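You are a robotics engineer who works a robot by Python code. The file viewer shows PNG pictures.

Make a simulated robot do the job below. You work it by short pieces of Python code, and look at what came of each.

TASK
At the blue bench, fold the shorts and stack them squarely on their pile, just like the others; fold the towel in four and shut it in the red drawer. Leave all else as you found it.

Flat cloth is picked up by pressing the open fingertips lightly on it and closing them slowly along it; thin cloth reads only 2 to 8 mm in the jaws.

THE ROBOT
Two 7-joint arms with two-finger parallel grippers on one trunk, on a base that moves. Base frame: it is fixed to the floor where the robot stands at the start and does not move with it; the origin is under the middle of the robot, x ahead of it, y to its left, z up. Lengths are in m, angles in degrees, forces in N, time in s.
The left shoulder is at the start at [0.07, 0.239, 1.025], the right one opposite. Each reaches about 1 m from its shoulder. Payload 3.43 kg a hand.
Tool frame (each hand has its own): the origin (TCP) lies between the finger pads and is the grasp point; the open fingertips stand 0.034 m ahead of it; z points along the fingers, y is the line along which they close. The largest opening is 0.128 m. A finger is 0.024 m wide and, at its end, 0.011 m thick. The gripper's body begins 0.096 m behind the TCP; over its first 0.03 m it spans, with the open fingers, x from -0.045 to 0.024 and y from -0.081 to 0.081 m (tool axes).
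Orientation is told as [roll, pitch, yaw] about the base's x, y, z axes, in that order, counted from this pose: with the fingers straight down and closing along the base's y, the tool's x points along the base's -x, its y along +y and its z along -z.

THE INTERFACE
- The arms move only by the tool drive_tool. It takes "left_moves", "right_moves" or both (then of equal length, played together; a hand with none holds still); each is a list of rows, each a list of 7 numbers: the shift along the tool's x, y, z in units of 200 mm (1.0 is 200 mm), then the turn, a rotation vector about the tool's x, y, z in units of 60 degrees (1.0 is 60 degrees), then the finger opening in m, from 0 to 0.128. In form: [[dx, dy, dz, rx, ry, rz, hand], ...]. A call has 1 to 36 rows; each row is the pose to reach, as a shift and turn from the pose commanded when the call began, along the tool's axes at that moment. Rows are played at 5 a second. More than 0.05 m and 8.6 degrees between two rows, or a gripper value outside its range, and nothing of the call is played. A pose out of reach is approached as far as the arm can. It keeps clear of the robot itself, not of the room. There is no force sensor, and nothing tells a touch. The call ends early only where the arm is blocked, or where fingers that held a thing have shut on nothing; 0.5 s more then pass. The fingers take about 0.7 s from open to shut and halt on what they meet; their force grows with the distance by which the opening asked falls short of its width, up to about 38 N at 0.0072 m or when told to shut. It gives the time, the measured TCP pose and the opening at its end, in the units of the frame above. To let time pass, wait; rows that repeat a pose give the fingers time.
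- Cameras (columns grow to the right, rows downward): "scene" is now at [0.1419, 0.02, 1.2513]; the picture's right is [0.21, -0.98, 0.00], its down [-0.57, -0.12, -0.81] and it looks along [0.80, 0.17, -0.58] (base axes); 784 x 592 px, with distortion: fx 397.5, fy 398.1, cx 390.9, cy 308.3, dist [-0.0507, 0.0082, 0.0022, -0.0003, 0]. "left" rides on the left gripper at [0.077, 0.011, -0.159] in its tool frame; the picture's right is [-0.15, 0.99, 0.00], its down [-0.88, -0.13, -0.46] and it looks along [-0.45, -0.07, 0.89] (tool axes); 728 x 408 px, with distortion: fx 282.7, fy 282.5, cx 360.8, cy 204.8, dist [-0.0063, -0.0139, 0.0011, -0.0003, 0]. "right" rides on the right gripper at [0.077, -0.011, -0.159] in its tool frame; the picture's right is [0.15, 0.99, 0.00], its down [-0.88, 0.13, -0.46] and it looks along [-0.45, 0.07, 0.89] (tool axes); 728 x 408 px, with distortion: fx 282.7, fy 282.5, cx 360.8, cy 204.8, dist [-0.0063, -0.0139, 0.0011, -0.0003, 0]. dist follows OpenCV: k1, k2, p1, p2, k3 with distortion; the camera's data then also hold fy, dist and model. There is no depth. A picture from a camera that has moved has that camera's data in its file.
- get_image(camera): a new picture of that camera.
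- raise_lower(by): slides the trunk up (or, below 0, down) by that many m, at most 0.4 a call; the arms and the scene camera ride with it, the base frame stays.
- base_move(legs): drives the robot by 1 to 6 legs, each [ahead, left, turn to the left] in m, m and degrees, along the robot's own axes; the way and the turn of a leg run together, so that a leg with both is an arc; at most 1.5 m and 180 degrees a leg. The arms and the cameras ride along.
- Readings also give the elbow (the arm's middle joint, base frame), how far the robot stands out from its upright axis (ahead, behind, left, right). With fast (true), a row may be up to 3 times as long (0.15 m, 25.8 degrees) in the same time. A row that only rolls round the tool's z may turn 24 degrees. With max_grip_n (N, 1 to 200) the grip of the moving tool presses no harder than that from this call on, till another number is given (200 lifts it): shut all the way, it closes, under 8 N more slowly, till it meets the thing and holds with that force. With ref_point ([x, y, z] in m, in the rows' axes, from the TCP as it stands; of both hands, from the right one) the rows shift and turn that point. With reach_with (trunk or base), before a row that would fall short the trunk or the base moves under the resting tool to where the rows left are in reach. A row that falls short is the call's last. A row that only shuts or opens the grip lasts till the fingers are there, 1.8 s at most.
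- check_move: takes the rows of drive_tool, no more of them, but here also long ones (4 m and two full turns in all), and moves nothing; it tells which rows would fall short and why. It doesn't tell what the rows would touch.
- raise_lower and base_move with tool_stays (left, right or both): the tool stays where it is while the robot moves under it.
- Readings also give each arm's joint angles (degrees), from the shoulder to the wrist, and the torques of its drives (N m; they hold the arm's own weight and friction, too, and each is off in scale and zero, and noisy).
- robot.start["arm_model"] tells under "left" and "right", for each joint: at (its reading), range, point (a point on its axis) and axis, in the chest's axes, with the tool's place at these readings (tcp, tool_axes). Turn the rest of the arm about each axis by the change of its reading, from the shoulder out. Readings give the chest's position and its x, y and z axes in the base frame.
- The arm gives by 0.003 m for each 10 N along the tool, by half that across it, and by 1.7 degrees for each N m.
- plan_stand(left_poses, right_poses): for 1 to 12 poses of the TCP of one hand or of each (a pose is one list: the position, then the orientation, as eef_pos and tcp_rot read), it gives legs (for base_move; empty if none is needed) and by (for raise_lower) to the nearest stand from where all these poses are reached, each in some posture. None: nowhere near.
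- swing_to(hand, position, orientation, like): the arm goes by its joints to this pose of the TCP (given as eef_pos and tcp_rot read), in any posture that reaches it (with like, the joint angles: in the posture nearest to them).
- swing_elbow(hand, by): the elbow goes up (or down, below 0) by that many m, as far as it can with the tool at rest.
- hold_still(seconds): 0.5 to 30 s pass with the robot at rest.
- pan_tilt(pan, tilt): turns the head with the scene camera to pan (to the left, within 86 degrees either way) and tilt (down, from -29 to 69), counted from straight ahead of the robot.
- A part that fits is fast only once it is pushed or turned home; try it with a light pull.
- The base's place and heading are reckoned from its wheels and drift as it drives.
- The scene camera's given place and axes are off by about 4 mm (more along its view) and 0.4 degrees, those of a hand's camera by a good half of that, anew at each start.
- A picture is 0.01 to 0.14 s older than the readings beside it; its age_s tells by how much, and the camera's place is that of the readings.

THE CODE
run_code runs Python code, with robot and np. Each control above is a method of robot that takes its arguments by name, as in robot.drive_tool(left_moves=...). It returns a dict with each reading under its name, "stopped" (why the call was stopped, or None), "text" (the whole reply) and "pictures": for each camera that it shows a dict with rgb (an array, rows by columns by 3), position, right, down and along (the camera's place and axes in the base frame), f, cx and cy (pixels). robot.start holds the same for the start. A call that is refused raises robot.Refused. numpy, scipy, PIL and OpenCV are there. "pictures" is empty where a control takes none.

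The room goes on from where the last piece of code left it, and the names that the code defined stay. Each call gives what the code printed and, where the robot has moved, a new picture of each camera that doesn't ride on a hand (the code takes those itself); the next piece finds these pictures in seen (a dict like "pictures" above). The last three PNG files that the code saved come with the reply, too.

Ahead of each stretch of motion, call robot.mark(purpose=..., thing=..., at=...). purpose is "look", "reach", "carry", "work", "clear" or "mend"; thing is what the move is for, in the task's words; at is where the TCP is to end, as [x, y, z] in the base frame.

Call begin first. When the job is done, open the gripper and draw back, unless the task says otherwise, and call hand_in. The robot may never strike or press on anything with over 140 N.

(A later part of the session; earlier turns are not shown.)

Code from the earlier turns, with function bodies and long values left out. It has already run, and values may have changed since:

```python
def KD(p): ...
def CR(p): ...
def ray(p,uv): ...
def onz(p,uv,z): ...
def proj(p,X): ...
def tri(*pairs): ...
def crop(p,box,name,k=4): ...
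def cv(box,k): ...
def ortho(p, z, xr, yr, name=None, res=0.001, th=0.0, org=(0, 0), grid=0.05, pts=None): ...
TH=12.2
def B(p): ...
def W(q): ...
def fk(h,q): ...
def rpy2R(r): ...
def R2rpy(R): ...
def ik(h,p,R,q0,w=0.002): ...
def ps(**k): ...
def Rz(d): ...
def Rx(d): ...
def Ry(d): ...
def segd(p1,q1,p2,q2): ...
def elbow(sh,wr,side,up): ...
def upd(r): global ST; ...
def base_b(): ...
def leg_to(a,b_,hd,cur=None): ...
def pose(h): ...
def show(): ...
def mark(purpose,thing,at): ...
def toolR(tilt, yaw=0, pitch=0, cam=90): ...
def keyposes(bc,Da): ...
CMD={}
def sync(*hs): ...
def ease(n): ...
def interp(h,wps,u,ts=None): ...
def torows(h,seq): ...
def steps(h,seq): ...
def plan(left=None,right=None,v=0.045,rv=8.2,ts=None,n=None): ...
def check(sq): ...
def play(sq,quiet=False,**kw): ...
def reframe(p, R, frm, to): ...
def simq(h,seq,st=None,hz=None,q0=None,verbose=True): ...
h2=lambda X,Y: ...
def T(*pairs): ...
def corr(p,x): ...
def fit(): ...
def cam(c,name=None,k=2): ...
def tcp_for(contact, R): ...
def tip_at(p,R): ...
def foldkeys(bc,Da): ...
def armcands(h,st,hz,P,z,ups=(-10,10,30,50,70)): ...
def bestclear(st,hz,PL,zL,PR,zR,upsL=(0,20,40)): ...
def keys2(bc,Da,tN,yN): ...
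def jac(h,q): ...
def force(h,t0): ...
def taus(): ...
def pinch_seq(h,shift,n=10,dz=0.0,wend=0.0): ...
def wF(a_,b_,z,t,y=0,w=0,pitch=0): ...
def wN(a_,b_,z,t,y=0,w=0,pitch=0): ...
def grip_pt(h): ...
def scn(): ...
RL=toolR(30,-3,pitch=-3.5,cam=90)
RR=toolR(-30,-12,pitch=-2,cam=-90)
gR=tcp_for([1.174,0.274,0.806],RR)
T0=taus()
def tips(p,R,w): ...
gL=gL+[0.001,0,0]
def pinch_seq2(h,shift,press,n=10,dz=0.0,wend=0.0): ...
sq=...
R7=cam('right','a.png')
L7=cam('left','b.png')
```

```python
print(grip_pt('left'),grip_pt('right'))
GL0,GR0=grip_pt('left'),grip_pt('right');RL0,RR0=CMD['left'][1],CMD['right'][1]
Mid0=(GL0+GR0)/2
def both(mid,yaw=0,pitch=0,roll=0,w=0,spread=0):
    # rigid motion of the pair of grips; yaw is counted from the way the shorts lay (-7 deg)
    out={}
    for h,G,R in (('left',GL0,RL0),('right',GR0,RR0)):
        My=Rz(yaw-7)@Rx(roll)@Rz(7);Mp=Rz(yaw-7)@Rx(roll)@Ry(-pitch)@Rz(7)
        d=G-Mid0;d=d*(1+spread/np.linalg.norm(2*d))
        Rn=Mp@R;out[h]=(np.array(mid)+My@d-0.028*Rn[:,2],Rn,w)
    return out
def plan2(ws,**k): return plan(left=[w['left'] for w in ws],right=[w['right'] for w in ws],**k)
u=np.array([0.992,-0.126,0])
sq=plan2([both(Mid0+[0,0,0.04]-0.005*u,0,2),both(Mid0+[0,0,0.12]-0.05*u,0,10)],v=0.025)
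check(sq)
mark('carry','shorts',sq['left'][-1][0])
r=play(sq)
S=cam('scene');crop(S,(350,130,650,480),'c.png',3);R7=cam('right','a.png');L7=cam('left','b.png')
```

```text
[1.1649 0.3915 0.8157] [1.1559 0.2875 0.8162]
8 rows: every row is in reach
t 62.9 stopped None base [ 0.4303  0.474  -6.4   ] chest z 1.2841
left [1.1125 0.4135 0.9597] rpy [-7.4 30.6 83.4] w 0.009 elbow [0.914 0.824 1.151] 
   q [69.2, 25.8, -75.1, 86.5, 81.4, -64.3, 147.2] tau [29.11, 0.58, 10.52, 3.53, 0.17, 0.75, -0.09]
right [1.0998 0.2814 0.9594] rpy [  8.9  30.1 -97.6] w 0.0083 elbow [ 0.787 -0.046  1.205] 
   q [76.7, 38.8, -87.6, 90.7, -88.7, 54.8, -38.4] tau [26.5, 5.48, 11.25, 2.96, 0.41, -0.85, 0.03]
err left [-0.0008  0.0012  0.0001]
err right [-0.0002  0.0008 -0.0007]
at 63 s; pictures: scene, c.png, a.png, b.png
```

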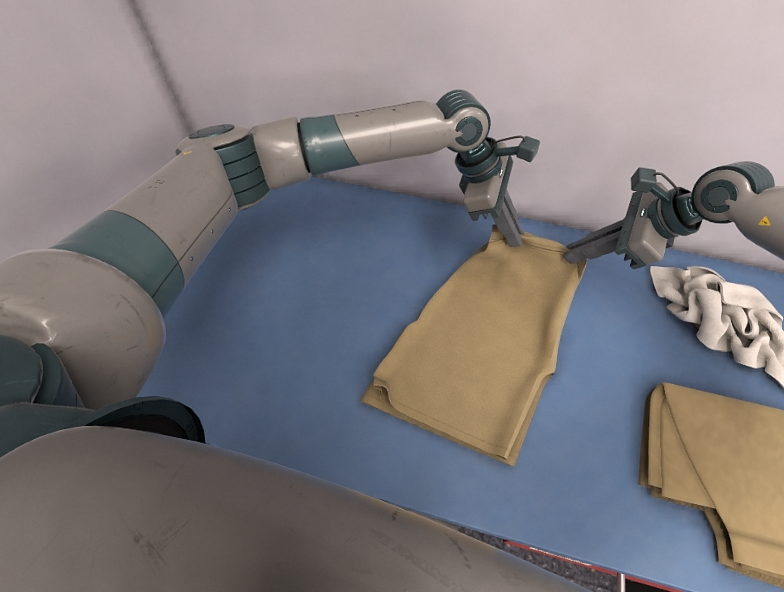

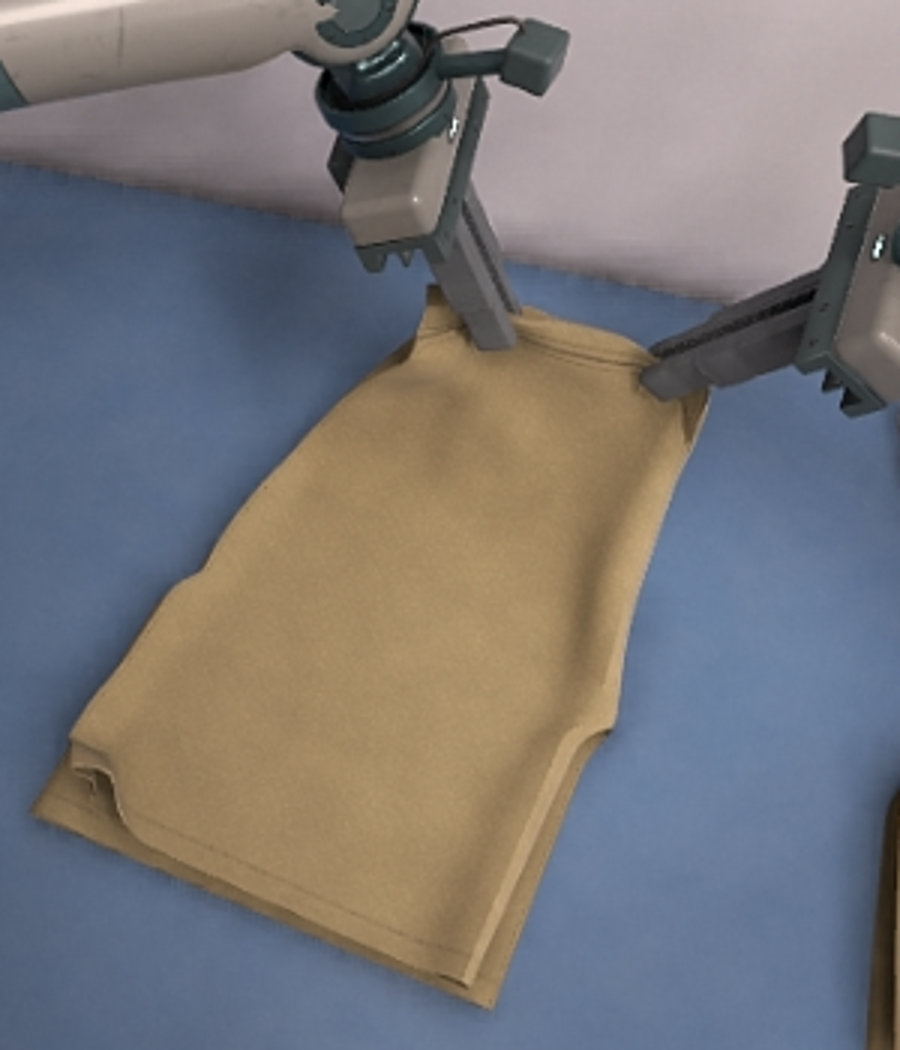

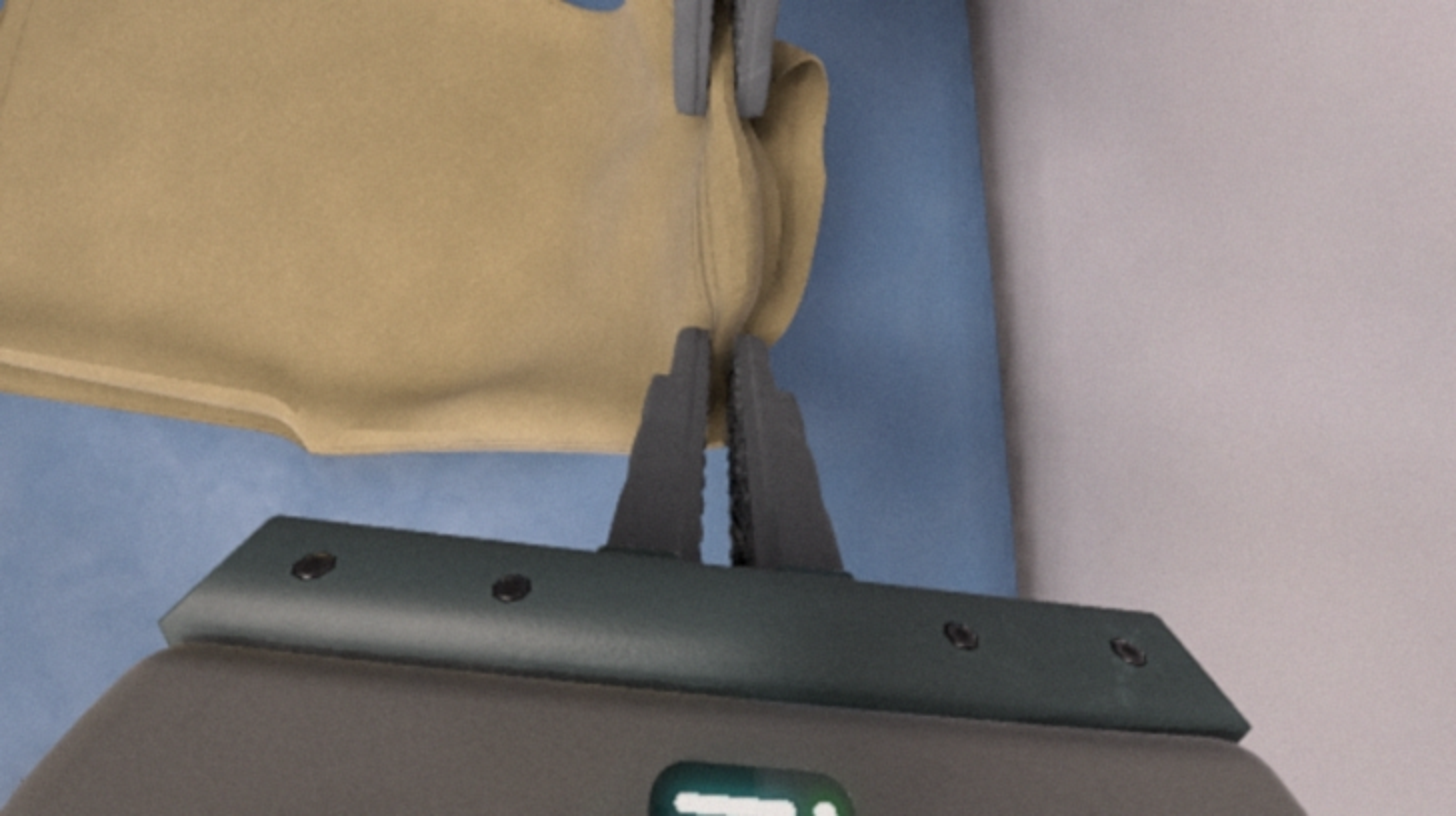

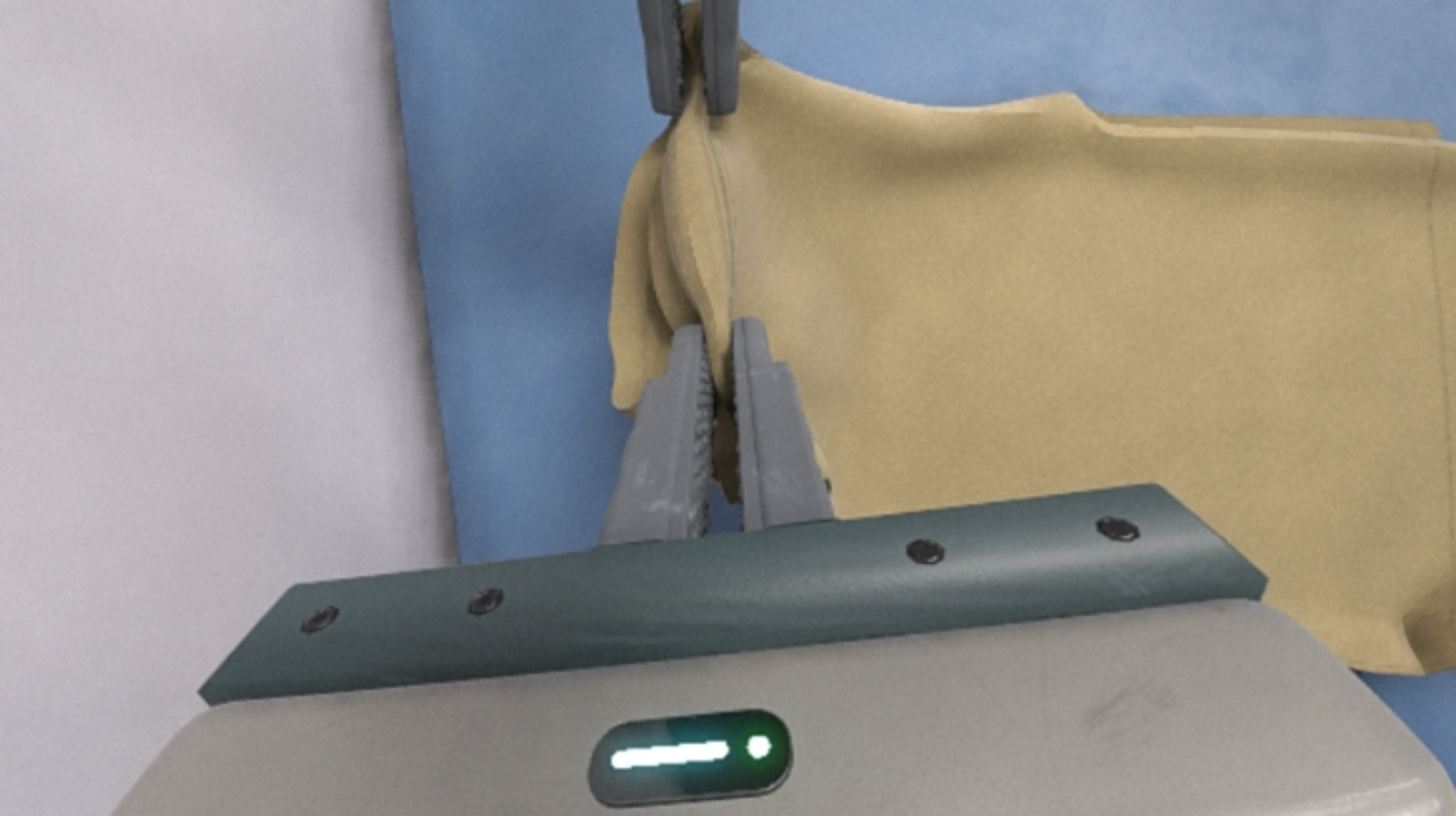

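```python
STP=(0.17,-0.10,0)
cur=base_b()
def frm(ws,a_,b_): return {h:(*reframe(w[0],w[1],a_,b_),w[2]) for h,w in ws.items()}
carry=both([0.735,-0.10,1.29],7,32)
up=frm(carry,STP,cur);print({h:up[h][0] for h in up})
sq=plan2([both(Mid0+[0,0,0.28]-0.135*u,0,22),up],v=0.04)
check(sq)
oA={h:simq(h,sq[h]) for h in sq}
save={h:list(CMD[h]) for h in CMD}
for h in carry:CMD[h]=list(carry[h])
sq2=plan2([both([0.76,-0.1,1.23],7,32),both([0.98,-0.1,1.04],7,25),both([0.86,-0.1,0.98],7,35),both([0.73,-0.1,0.86],7,45)],v=0.04)
for h in sq2: simq(h,sq2[h],st=STP,q0=oA[h][-1][0])
for h in save:CMD[h]=save[h]
```

```text
{'left': array([0.985 , 0.4785, 1.3105]), 'right': array([0.9731, 0.3467, 1.3107])}
13 rows: every row is in reach
2 [ 71.  29. -74.  98.  78. -65. 155.] 0.0 [0.91 0.84 1.17]
5 [ 78.  34. -71. 115.  74. -71. 168.] 0.0 [0.91 0.87 1.22]
8 [ 76.  31. -51. 122.  75. -89. 170.] 0.0 [0.92 0.86 1.21]
11 [ 81.  30. -42. 123.  80. -98. 170.] 0.0 [0.92 0.85 1.25]
12 [ 82.  30. -41. 122.  81. -99. 170.] 0.0 [0.92 0.86 1.26]
2 [ 80.  43. -87. 102. -94.  55. -30.] 0.0 [ 0.77 -0.07  1.23]
5 [  87.   48.  -84.  118. -100.   59.  -17.] 0.0 [ 0.74 -0.1   1.27]
8 [ 97.  47. -79. 124. -97.  65. -10.] 0.0 [ 0.75 -0.1   1.33]
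11 [105.  42. -76. 124. -93.  70.  -6.] 0.0 [ 0.76 -0.07  1.38]
12 [106.  42. -76. 123. -93.  70.  -6.] 0.0 [ 0.76 -0.07  1.39]
2 [ 76.  31. -43. 123.  76. -95. 167.] 0.0 [0.61 0.34 1.22]
5 [ 69.  31. -46. 114.  70. -88. 156.] 0.0 [0.6  0.34 1.17]
8 [ 67.  27. -49.  95.  68. -81. 142.] 0.0 [0.61 0.31 1.15]
11 [ 67.  22. -50.  77.  69. -75. 130.] 0.0 [0.62 0.27 1.15]
14 [ 61.  25. -51.  86.  64. -71. 133.] 0.0 [0.59 0.3  1.11]
17 [ 49.  32. -51. 109.  50. -68. 144.] 0.0 [0.53 0.35 1.05]
20 [ 36.  36. -53. 120.  35. -63. 149.] 0.0 [0.47 0.37 1.01]
23 [ 26.  37. -54. 123.  22. -57. 150.] 0.0 [0.41 0.37 0.97]
24 [ 25.  37. -54. 123.  21. -57. 150.] 0.0 [0.4  0.37 0.97]
2 [102.  42. -78. 124. -98.  67.  -6.] 0.0 [ 0.57 -0.61  1.36]
5 [  94.   41.  -82.  115. -103.   62.  -14.] 0.0 [ 0.58 -0.6   1.32]
8 [ 89.  35. -84.  96. -99.  56. -29.] 0.0 [ 0.61 -0.56  1.28]
11 [ 84.  28. -83.  78. -94.  54. -43.] 0.0 [ 0.63 -0.52  1.25]
14 [  80.   32.  -85.   87. -104.   48.  -36.] 0.0 [ 0.61 -0.54  1.22]
17 [  71.   39.  -84.  110. -130.   49.  -15.] 0.0 [ 0.57 -0.59  1.17]
20 [  58.   42.  -83.  120. -153.   51.   -6.] 0.0 [ 0.53 -0.6   1.11]
23 [  28.   38.  -58.  123. -162.   56.  -25.] 0.0001 [ 0.42 -0.58  0.98]
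24 [  23.   35.  -52.  123. -162.   57.  -30.] 0.0 [ 0.4  -0.57  0.96]
at 63 s; pictures: scene
```

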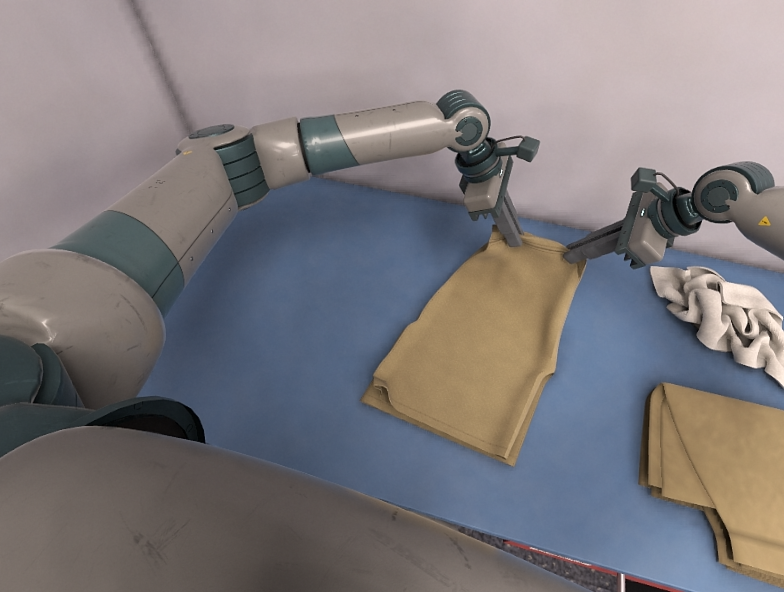

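```python
STP=(0.13,-0.12,0)
carry=both([0.725,-0.10,1.285],7,30)
up=frm(carry,STP,base_b())
sq=plan2([both(Mid0+[0,0,0.28]-0.11*u,0,20),up],v=0.035)
check(sq)
mark('carry','shorts',sq['left'][-1][0])
r=play(sq)
r=upd(robot.pan_tilt(pan=0,tilt=47))
S=cam('scene');R7=cam('right','a.png');L7=cam('left','b.png')
```

```text
15 rows: every row is in reach
t 66.9 stopped None base [ 0.4303  0.474  -6.4   ] chest z 1.2849
left [1.0167 0.4972 1.3057] rpy [-30.4  28.6  72.3] w 0.0087 elbow [0.891 0.924 1.33 ] 
   q [94.9, 40.2, -61.3, 117.7, 88.7, -80.4, 166.3] tau [24.02, -1.62, 9.96, -0.85, -0.44, 0.88, 0.04]
right [1.0058 0.365  1.3055] rpy [ 32.1  28.1 -85.6] w 0.0078 elbow [ 0.779 -0.047  1.392] 
   q [106.5, 38.9, -77.3, 117.9, -92.0, 69.5, -7.7] tau [21.86, 1.55, 10.76, -1.37, -0.38, -1.18, 0.07]
err left [-0.001   0.0022 -0.0002]
err right [-0.      0.0019 -0.0006]
at 71 s; pictures: scene, a.png, b.png
```

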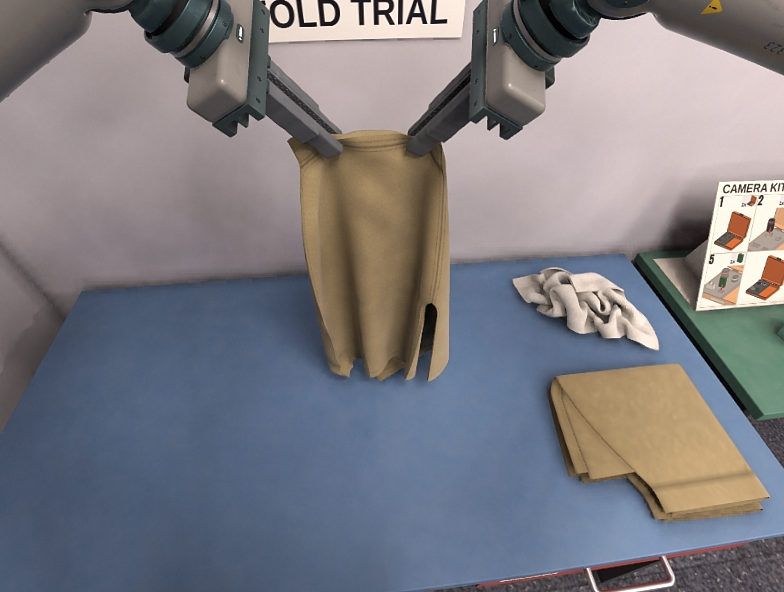

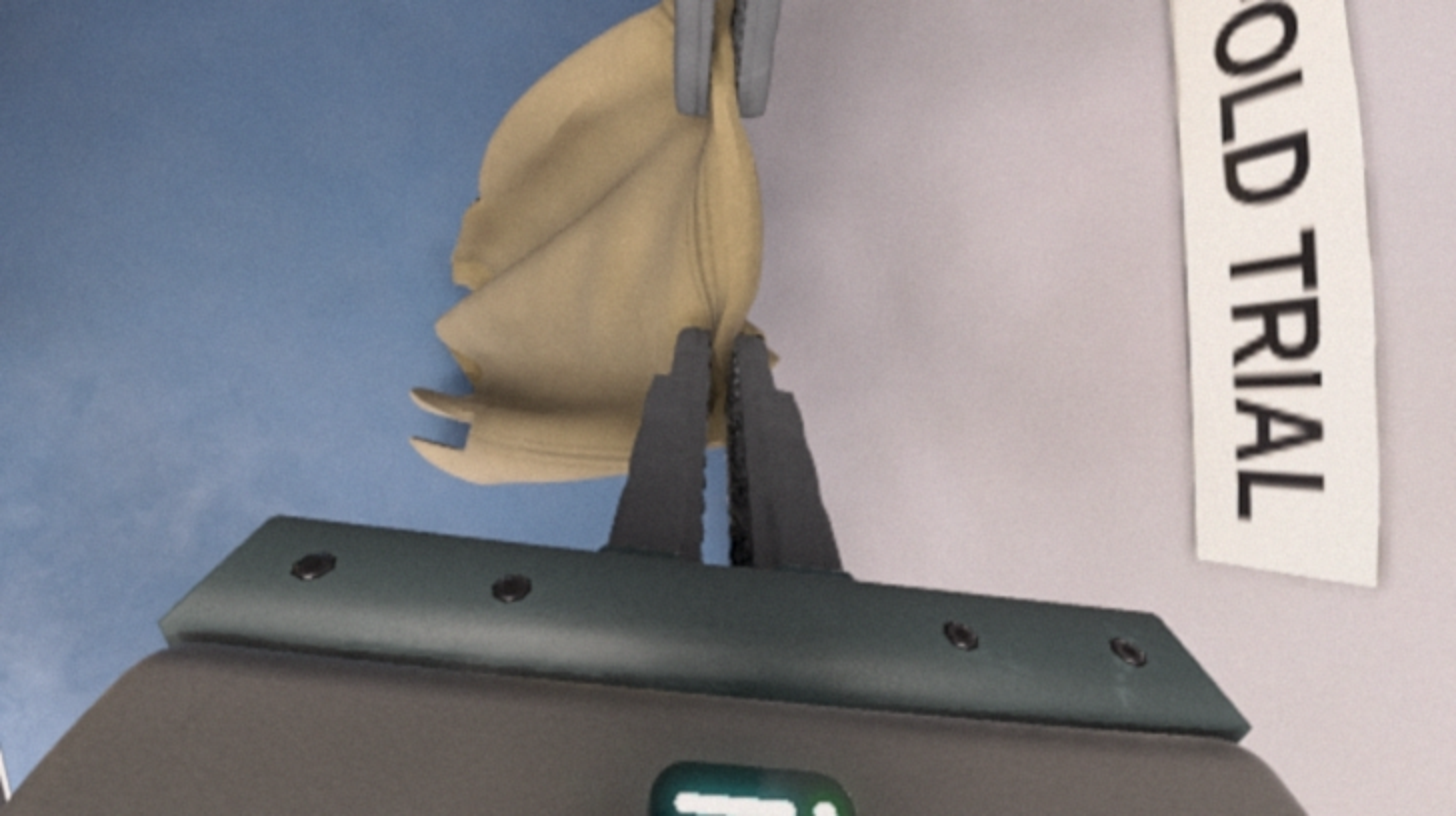

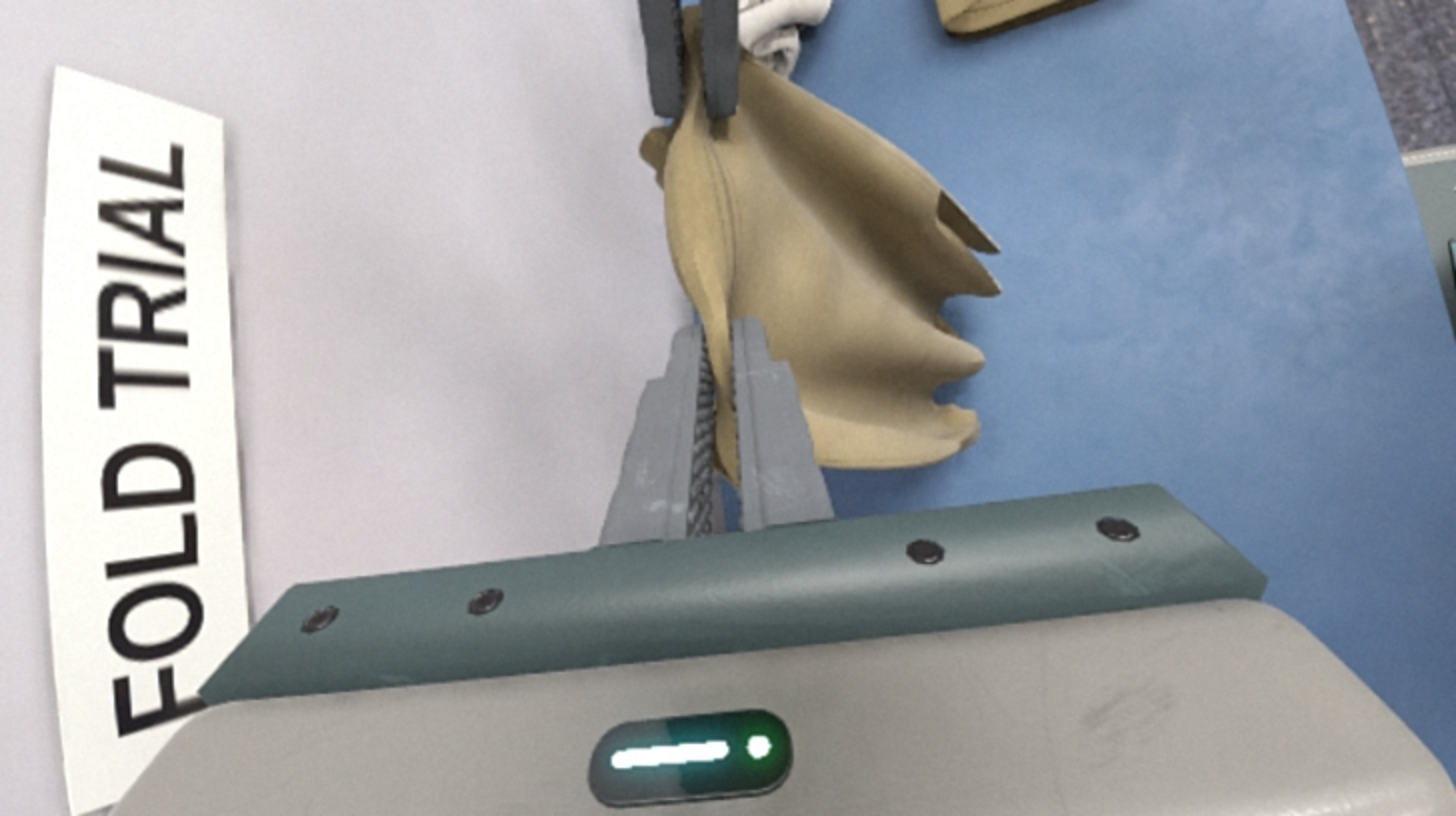

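```python
crop(S,(270,110,490,400),'a.png',4)
print('lower leg inner corner',T((S,(429,381)),(R7,h2(411,440)),(L7,h2(1000,251))))
print('upper leg inner corner',T((S,(407,379)),(R7,h2(411,391)),(L7,h2(1000,293))))
print('flute',T((S,(373,377)),(R7,h2(435,328)),(L7,h2(985,362))))
print('left',T((S,(343,376)),(R7,h2(452,275)),(L7,h2(978,425))))
print('crotch',T((S,(430,304)),(R7,h2(468,435)),(L7,h2(940,200))))
print(grip_pt('left'),grip_pt('right'))
```

```text
lower leg inner corner (array([0.9471, 0.3439, 0.8519]), [0.0025, 0.0027, 0.0051])
upper leg inner corner (array([0.9516, 0.3871, 0.8601]), [0.0035, 0.0014, 0.0037])
flute (array([0.9778, 0.4483, 0.8375]), [0.0025, 0.0021, 0.0027])
left (array([0.9987, 0.5076, 0.817 ]), [0.0028, 0.0025, 0.0039])
crotch (array([0.9712, 0.3512, 1.0405]), [0.0013, 0.0021, 0.0026])
[1.0271 0.4807 1.284 ] [1.0199 0.3771 1.2845]
at 71 s; pictures: a.png
```

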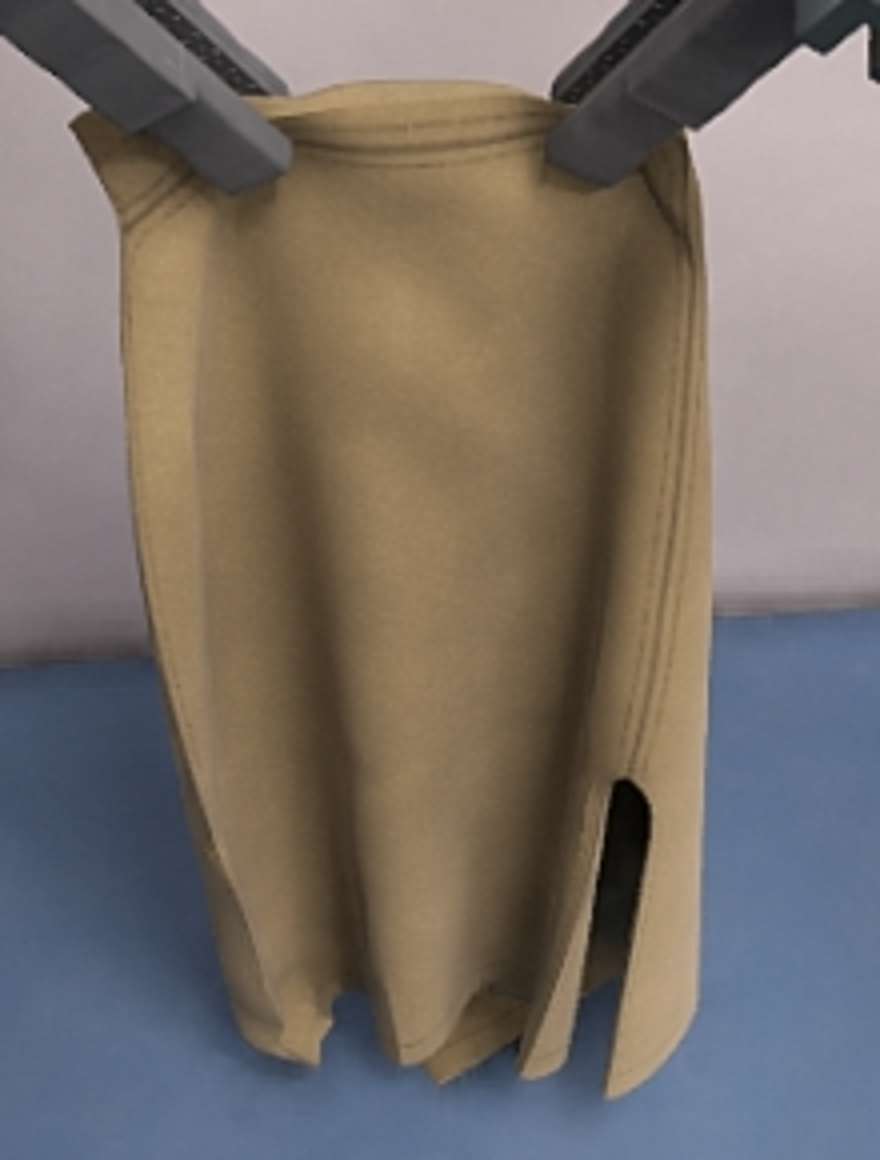

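```python
STP=(0.10,-0.12,0)
carry=both([0.60,-0.10,1.32],7,12)
up=frm(carry,STP,base_b())
sq=plan2([up],v=0.025)
check(sq)
for h in sq:simq(h,sq[h])
```

```text
5 rows: every row is in reach
2 [104.  42. -68. 116. 105. -79. 170.] 0.0 [0.87 0.93 1.38]
4 [115.  44. -79. 116. 117. -75. 170.] 0.0 [0.85 0.94 1.43]
2 [109.  38. -75. 116. -78.  75.  -5.] 0.0 [ 0.78 -0.04  1.41]
4 [111.  37. -73. 115. -70.  77.  -2.] 0.0 [ 0.77 -0.04  1.42]
at 72 s; pictures: scene
```

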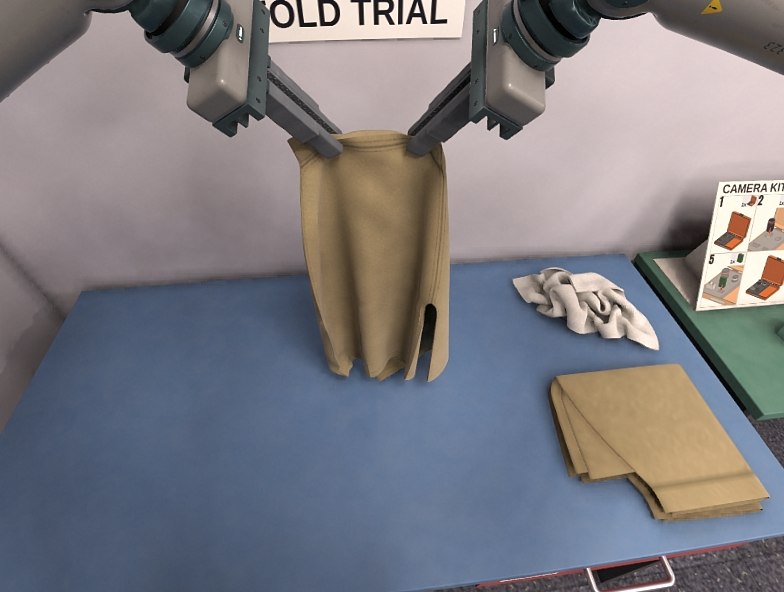

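```python
def both(mid,yaw=0,pitch=0,roll=0,w=0,spread=0,toe=0):
    out={}
    for h,G,R,sd in (('left',GL0,RL0,1),('right',GR0,RR0,-1)):
        My=Rz(yaw-7)@Rx(roll)@Rz(7);Mp=Rz(yaw-7)@Rx(roll)@Rz(-sd*toe)@Ry(-pitch)@Rz(7)
        d=G-Mid0;d=d*(1+spread/np.linalg.norm(2*d))
        Rn=Mp@R;out[h]=(np.array(mid)+My@d-0.028*Rn[:,2],Rn,w)
    return out
carry=both([0.60,-0.10,1.32],7,18,toe=10)
up=frm(carry,STP,base_b())
sq=plan2([up],v=0.025)
check(sq)
mark('carry','shorts',carry['left'][0])
r=play(sq)
Sa=cam('scene','a.png',1)
lg=leg_to(*STP);print(lg)
r=upd(robot.base_move(legs=[lg]));sync();show()
```

```text
5 rows: every row is in reach
t 73.4 stopped None base [ 0.4303  0.474  -6.4   ] chest z 1.2851
left [0.929  0.5074 1.3422] rpy [-17.   30.4  69. ] w 0.0087 elbow [0.886 0.926 1.36 ] 
   q [99.6, 40.2, -57.4, 117.5, 109.8, -85.8, 164.8] tau [22.74, -1.38, 9.51, -2.65, -0.13, 0.97, -0.01]
right [0.9181 0.3732 1.3428] rpy [ 18.9  29.7 -81.9] w 0.0078 elbow [ 0.767 -0.05   1.416] 
   q [110.1, 39.5, -71.8, 117.7, -69.9, 75.2, -14.0] tau [20.19, 1.08, 10.17, -2.05, 0.11, -1.2, 0.08]
err left [-0.0016  0.0017 -0.0007]
err right [-0.0003  0.0014 -0.0005]
[-0.29676292500114887, -0.6118040322812688, 6.3999999999999995]
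t 78.7 stopped None base [ 0.1043 -0.1038  0.5   ] chest z 1.2851
left [ 0.5983 -0.017   1.3424] rpy [-17.   30.4  75.9] w 0.0087 elbow [0.506 0.394 1.36 ] 
   q [99.6, 40.2, -57.4, 117.5, 109.8, -85.8, 164.9] tau [22.2, -1.9, 8.74, -2.7, -0.22, 0.69, -0.08]
right [ 0.6037 -0.1519  1.3429] rpy [ 18.9  29.8 -75. ] w 0.0076 elbow [ 0.505 -0.59   1.415] 
   q [110.1, 39.5, -71.8, 117.7, -69.8, 75.1, -14.0] tau [20.24, 0.28, 9.78, -2.24, 0.03, -1.21, -0.02]
at 79 s; pictures: scene, a.png
```

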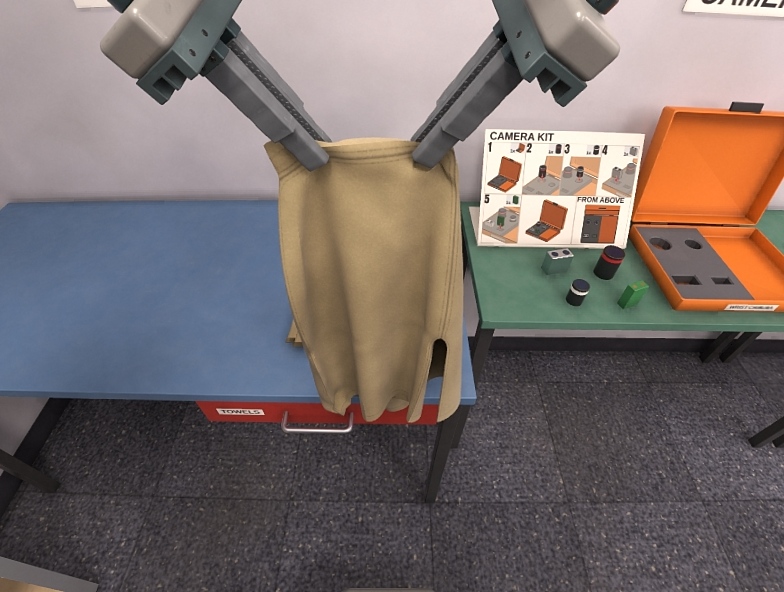

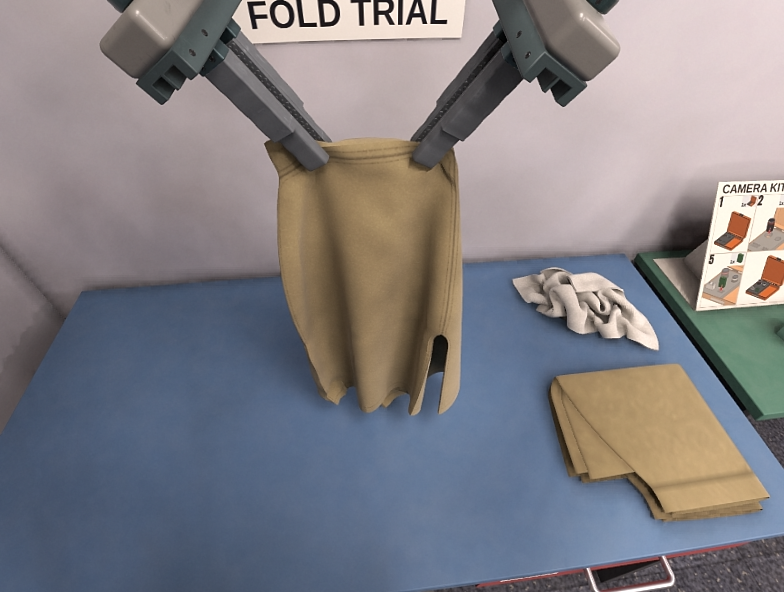

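```python
S=cam('scene');R7=cam('right','b.png');L7=cam('left','c.png')
ortho(S,0.80,(0.5,1.38),(-0.35,0.45),'a.png',th=TH,res=0.001)
print(grip_pt('left'),grip_pt('right'))
```

```text
[ 0.603  -0.0322  1.3193] [ 0.6091 -0.1369  1.3199]
at 83 s; pictures: b.png, c.png, a.png
```

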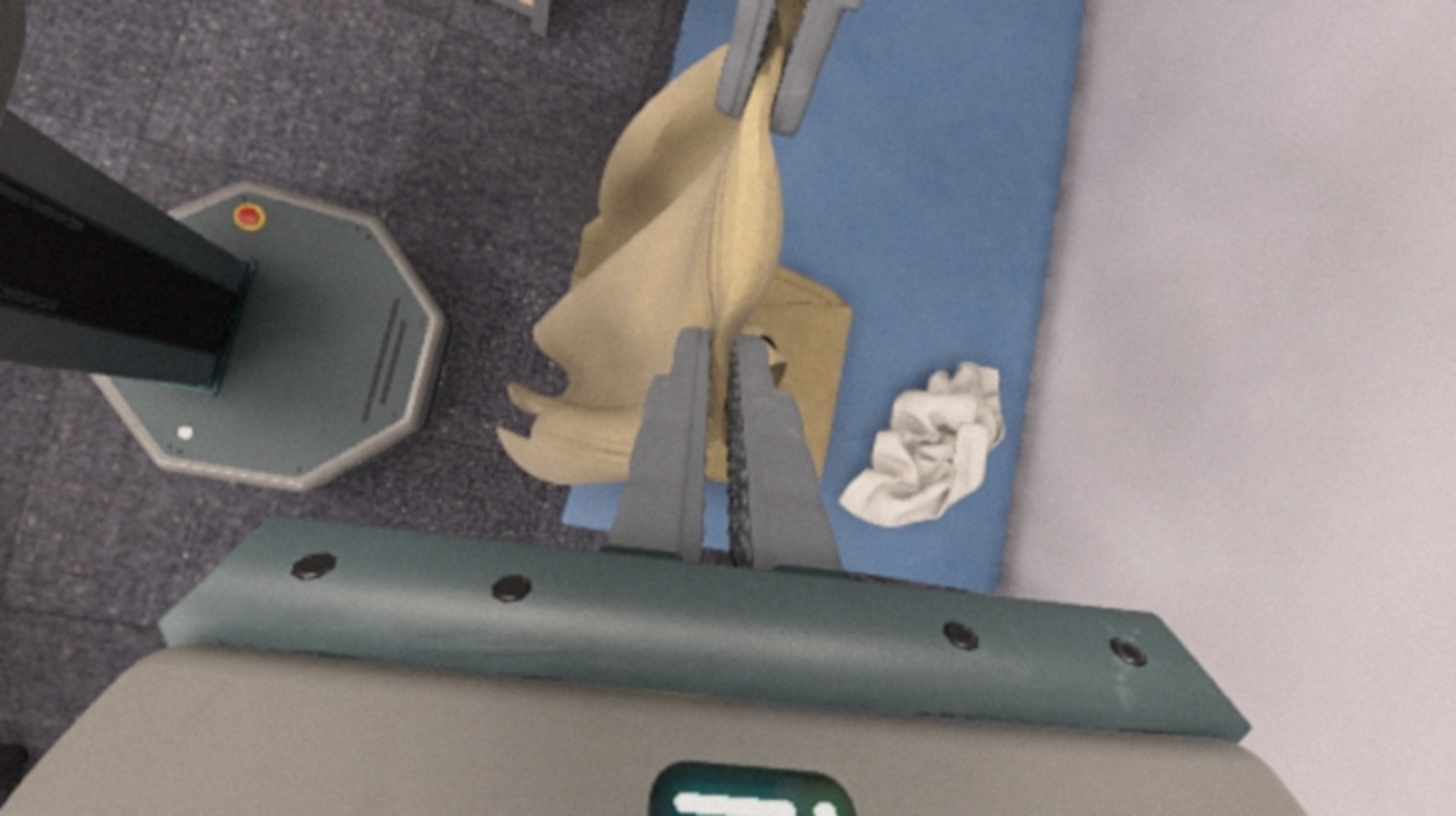

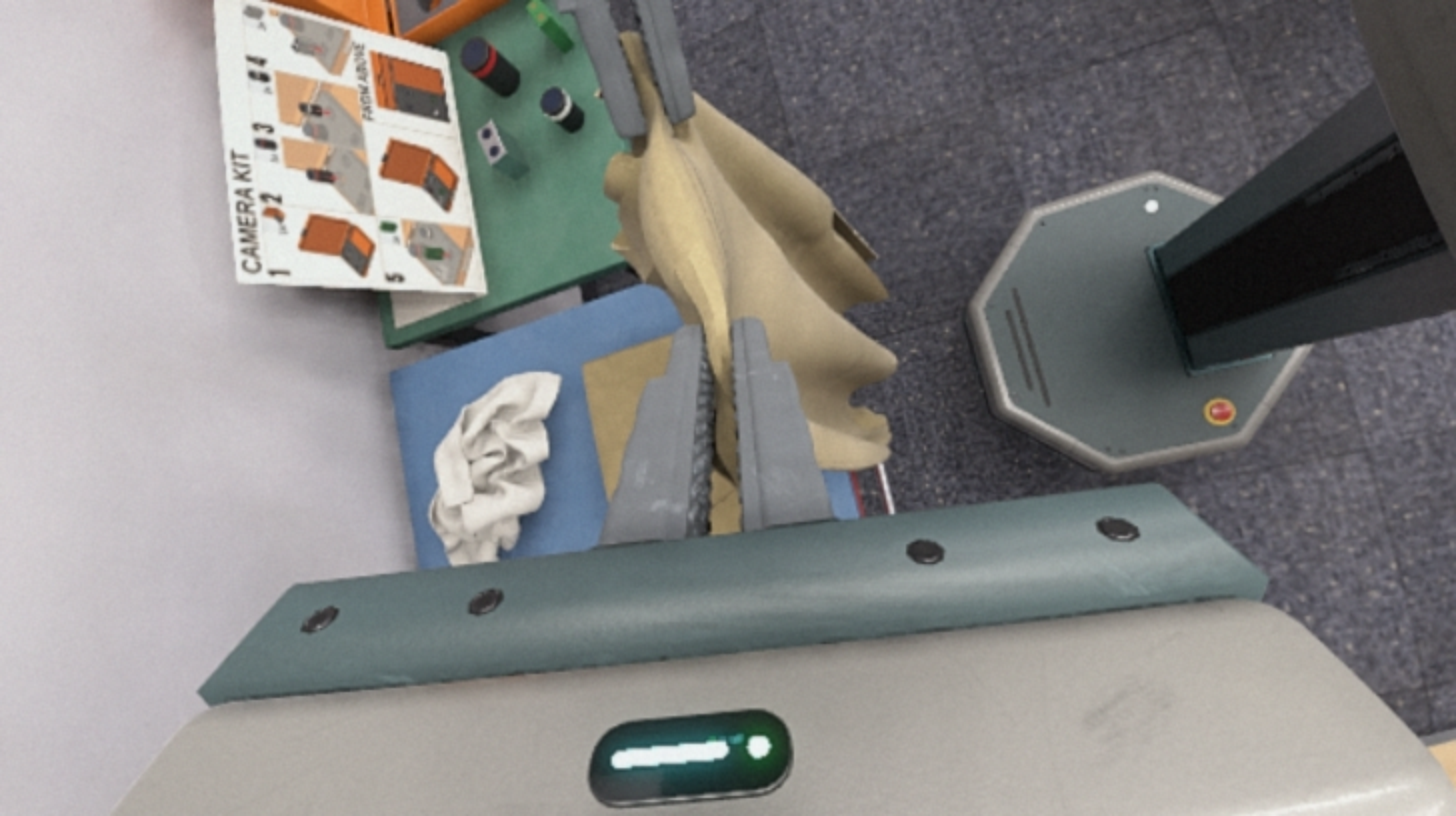

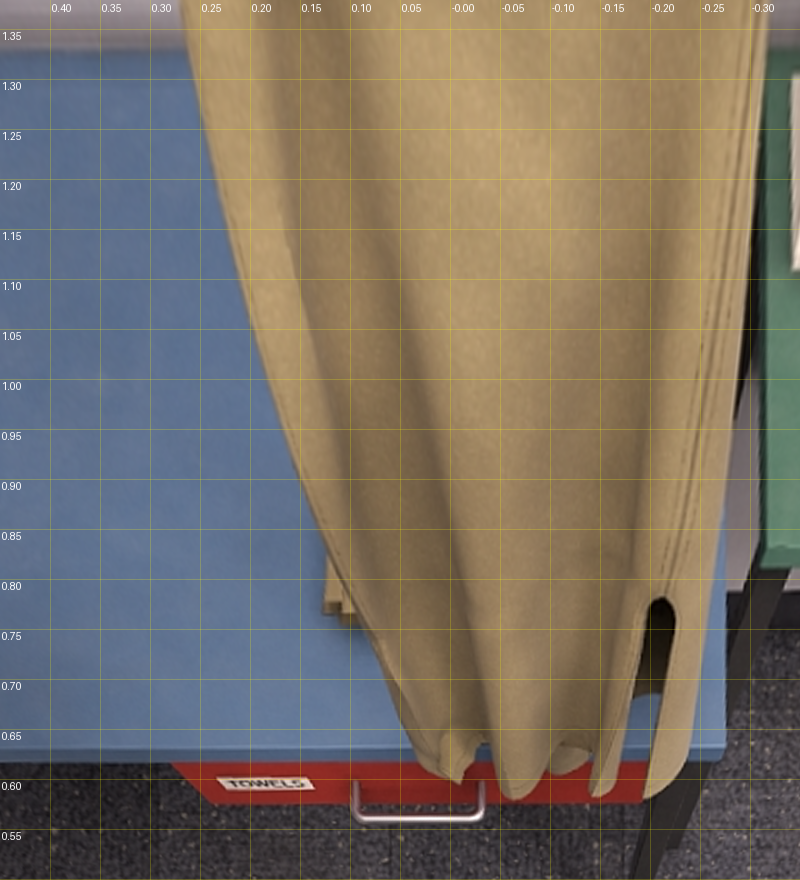

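```python
sq=plan2([both([0.565,-0.09,1.27],7,18,toe=10),both([0.585,-0.09,1.185],7,20,toe=10),both([0.72,-0.092,1.125],7,28,toe=10),both([0.85,-0.095,1.06],7,35,toe=8)],v=0.03)
check(sq)
mark('carry','shorts',sq['left'][-1][0])
r=play(sq)
S=cam('scene');crop(S,(250,180,530,440),'a.png',4);R7=cam('right','b.png');L7=cam('left','c.png')
```

```text
20 rows: every row is in reach
t 88.0 stopped None base [ 0.1042 -0.1038  0.5   ] chest z 1.2859
left [ 0.8371 -0.0269  1.0796] rpy [-36.1  27.4  68.2] w 0.0087 elbow [0.522 0.361 1.186] 
   q [72.3, 35.3, -68.0, 95.9, 75.1, -58.3, 133.2] tau [28.14, 2.23, 11.32, 2.98, -0.12, 1.13, 0.0]
right [ 0.8398 -0.1621  1.0789] rpy [ 37.5  27.3 -68.5] w 0.0076 elbow [ 0.538 -0.573  1.242] 
   q [82.5, 37.0, -84.6, 97.4, -104.1, 46.9, -38.2] tau [27.61, 3.24, 12.44, 2.99, -0.05, -1.48, 0.09]
err left [ 0.0003  0.     -0.0002]
err right [ 0.0001  0.0007 -0.0011]
at 89 s; pictures: scene, a.png, b.png, c.png
```

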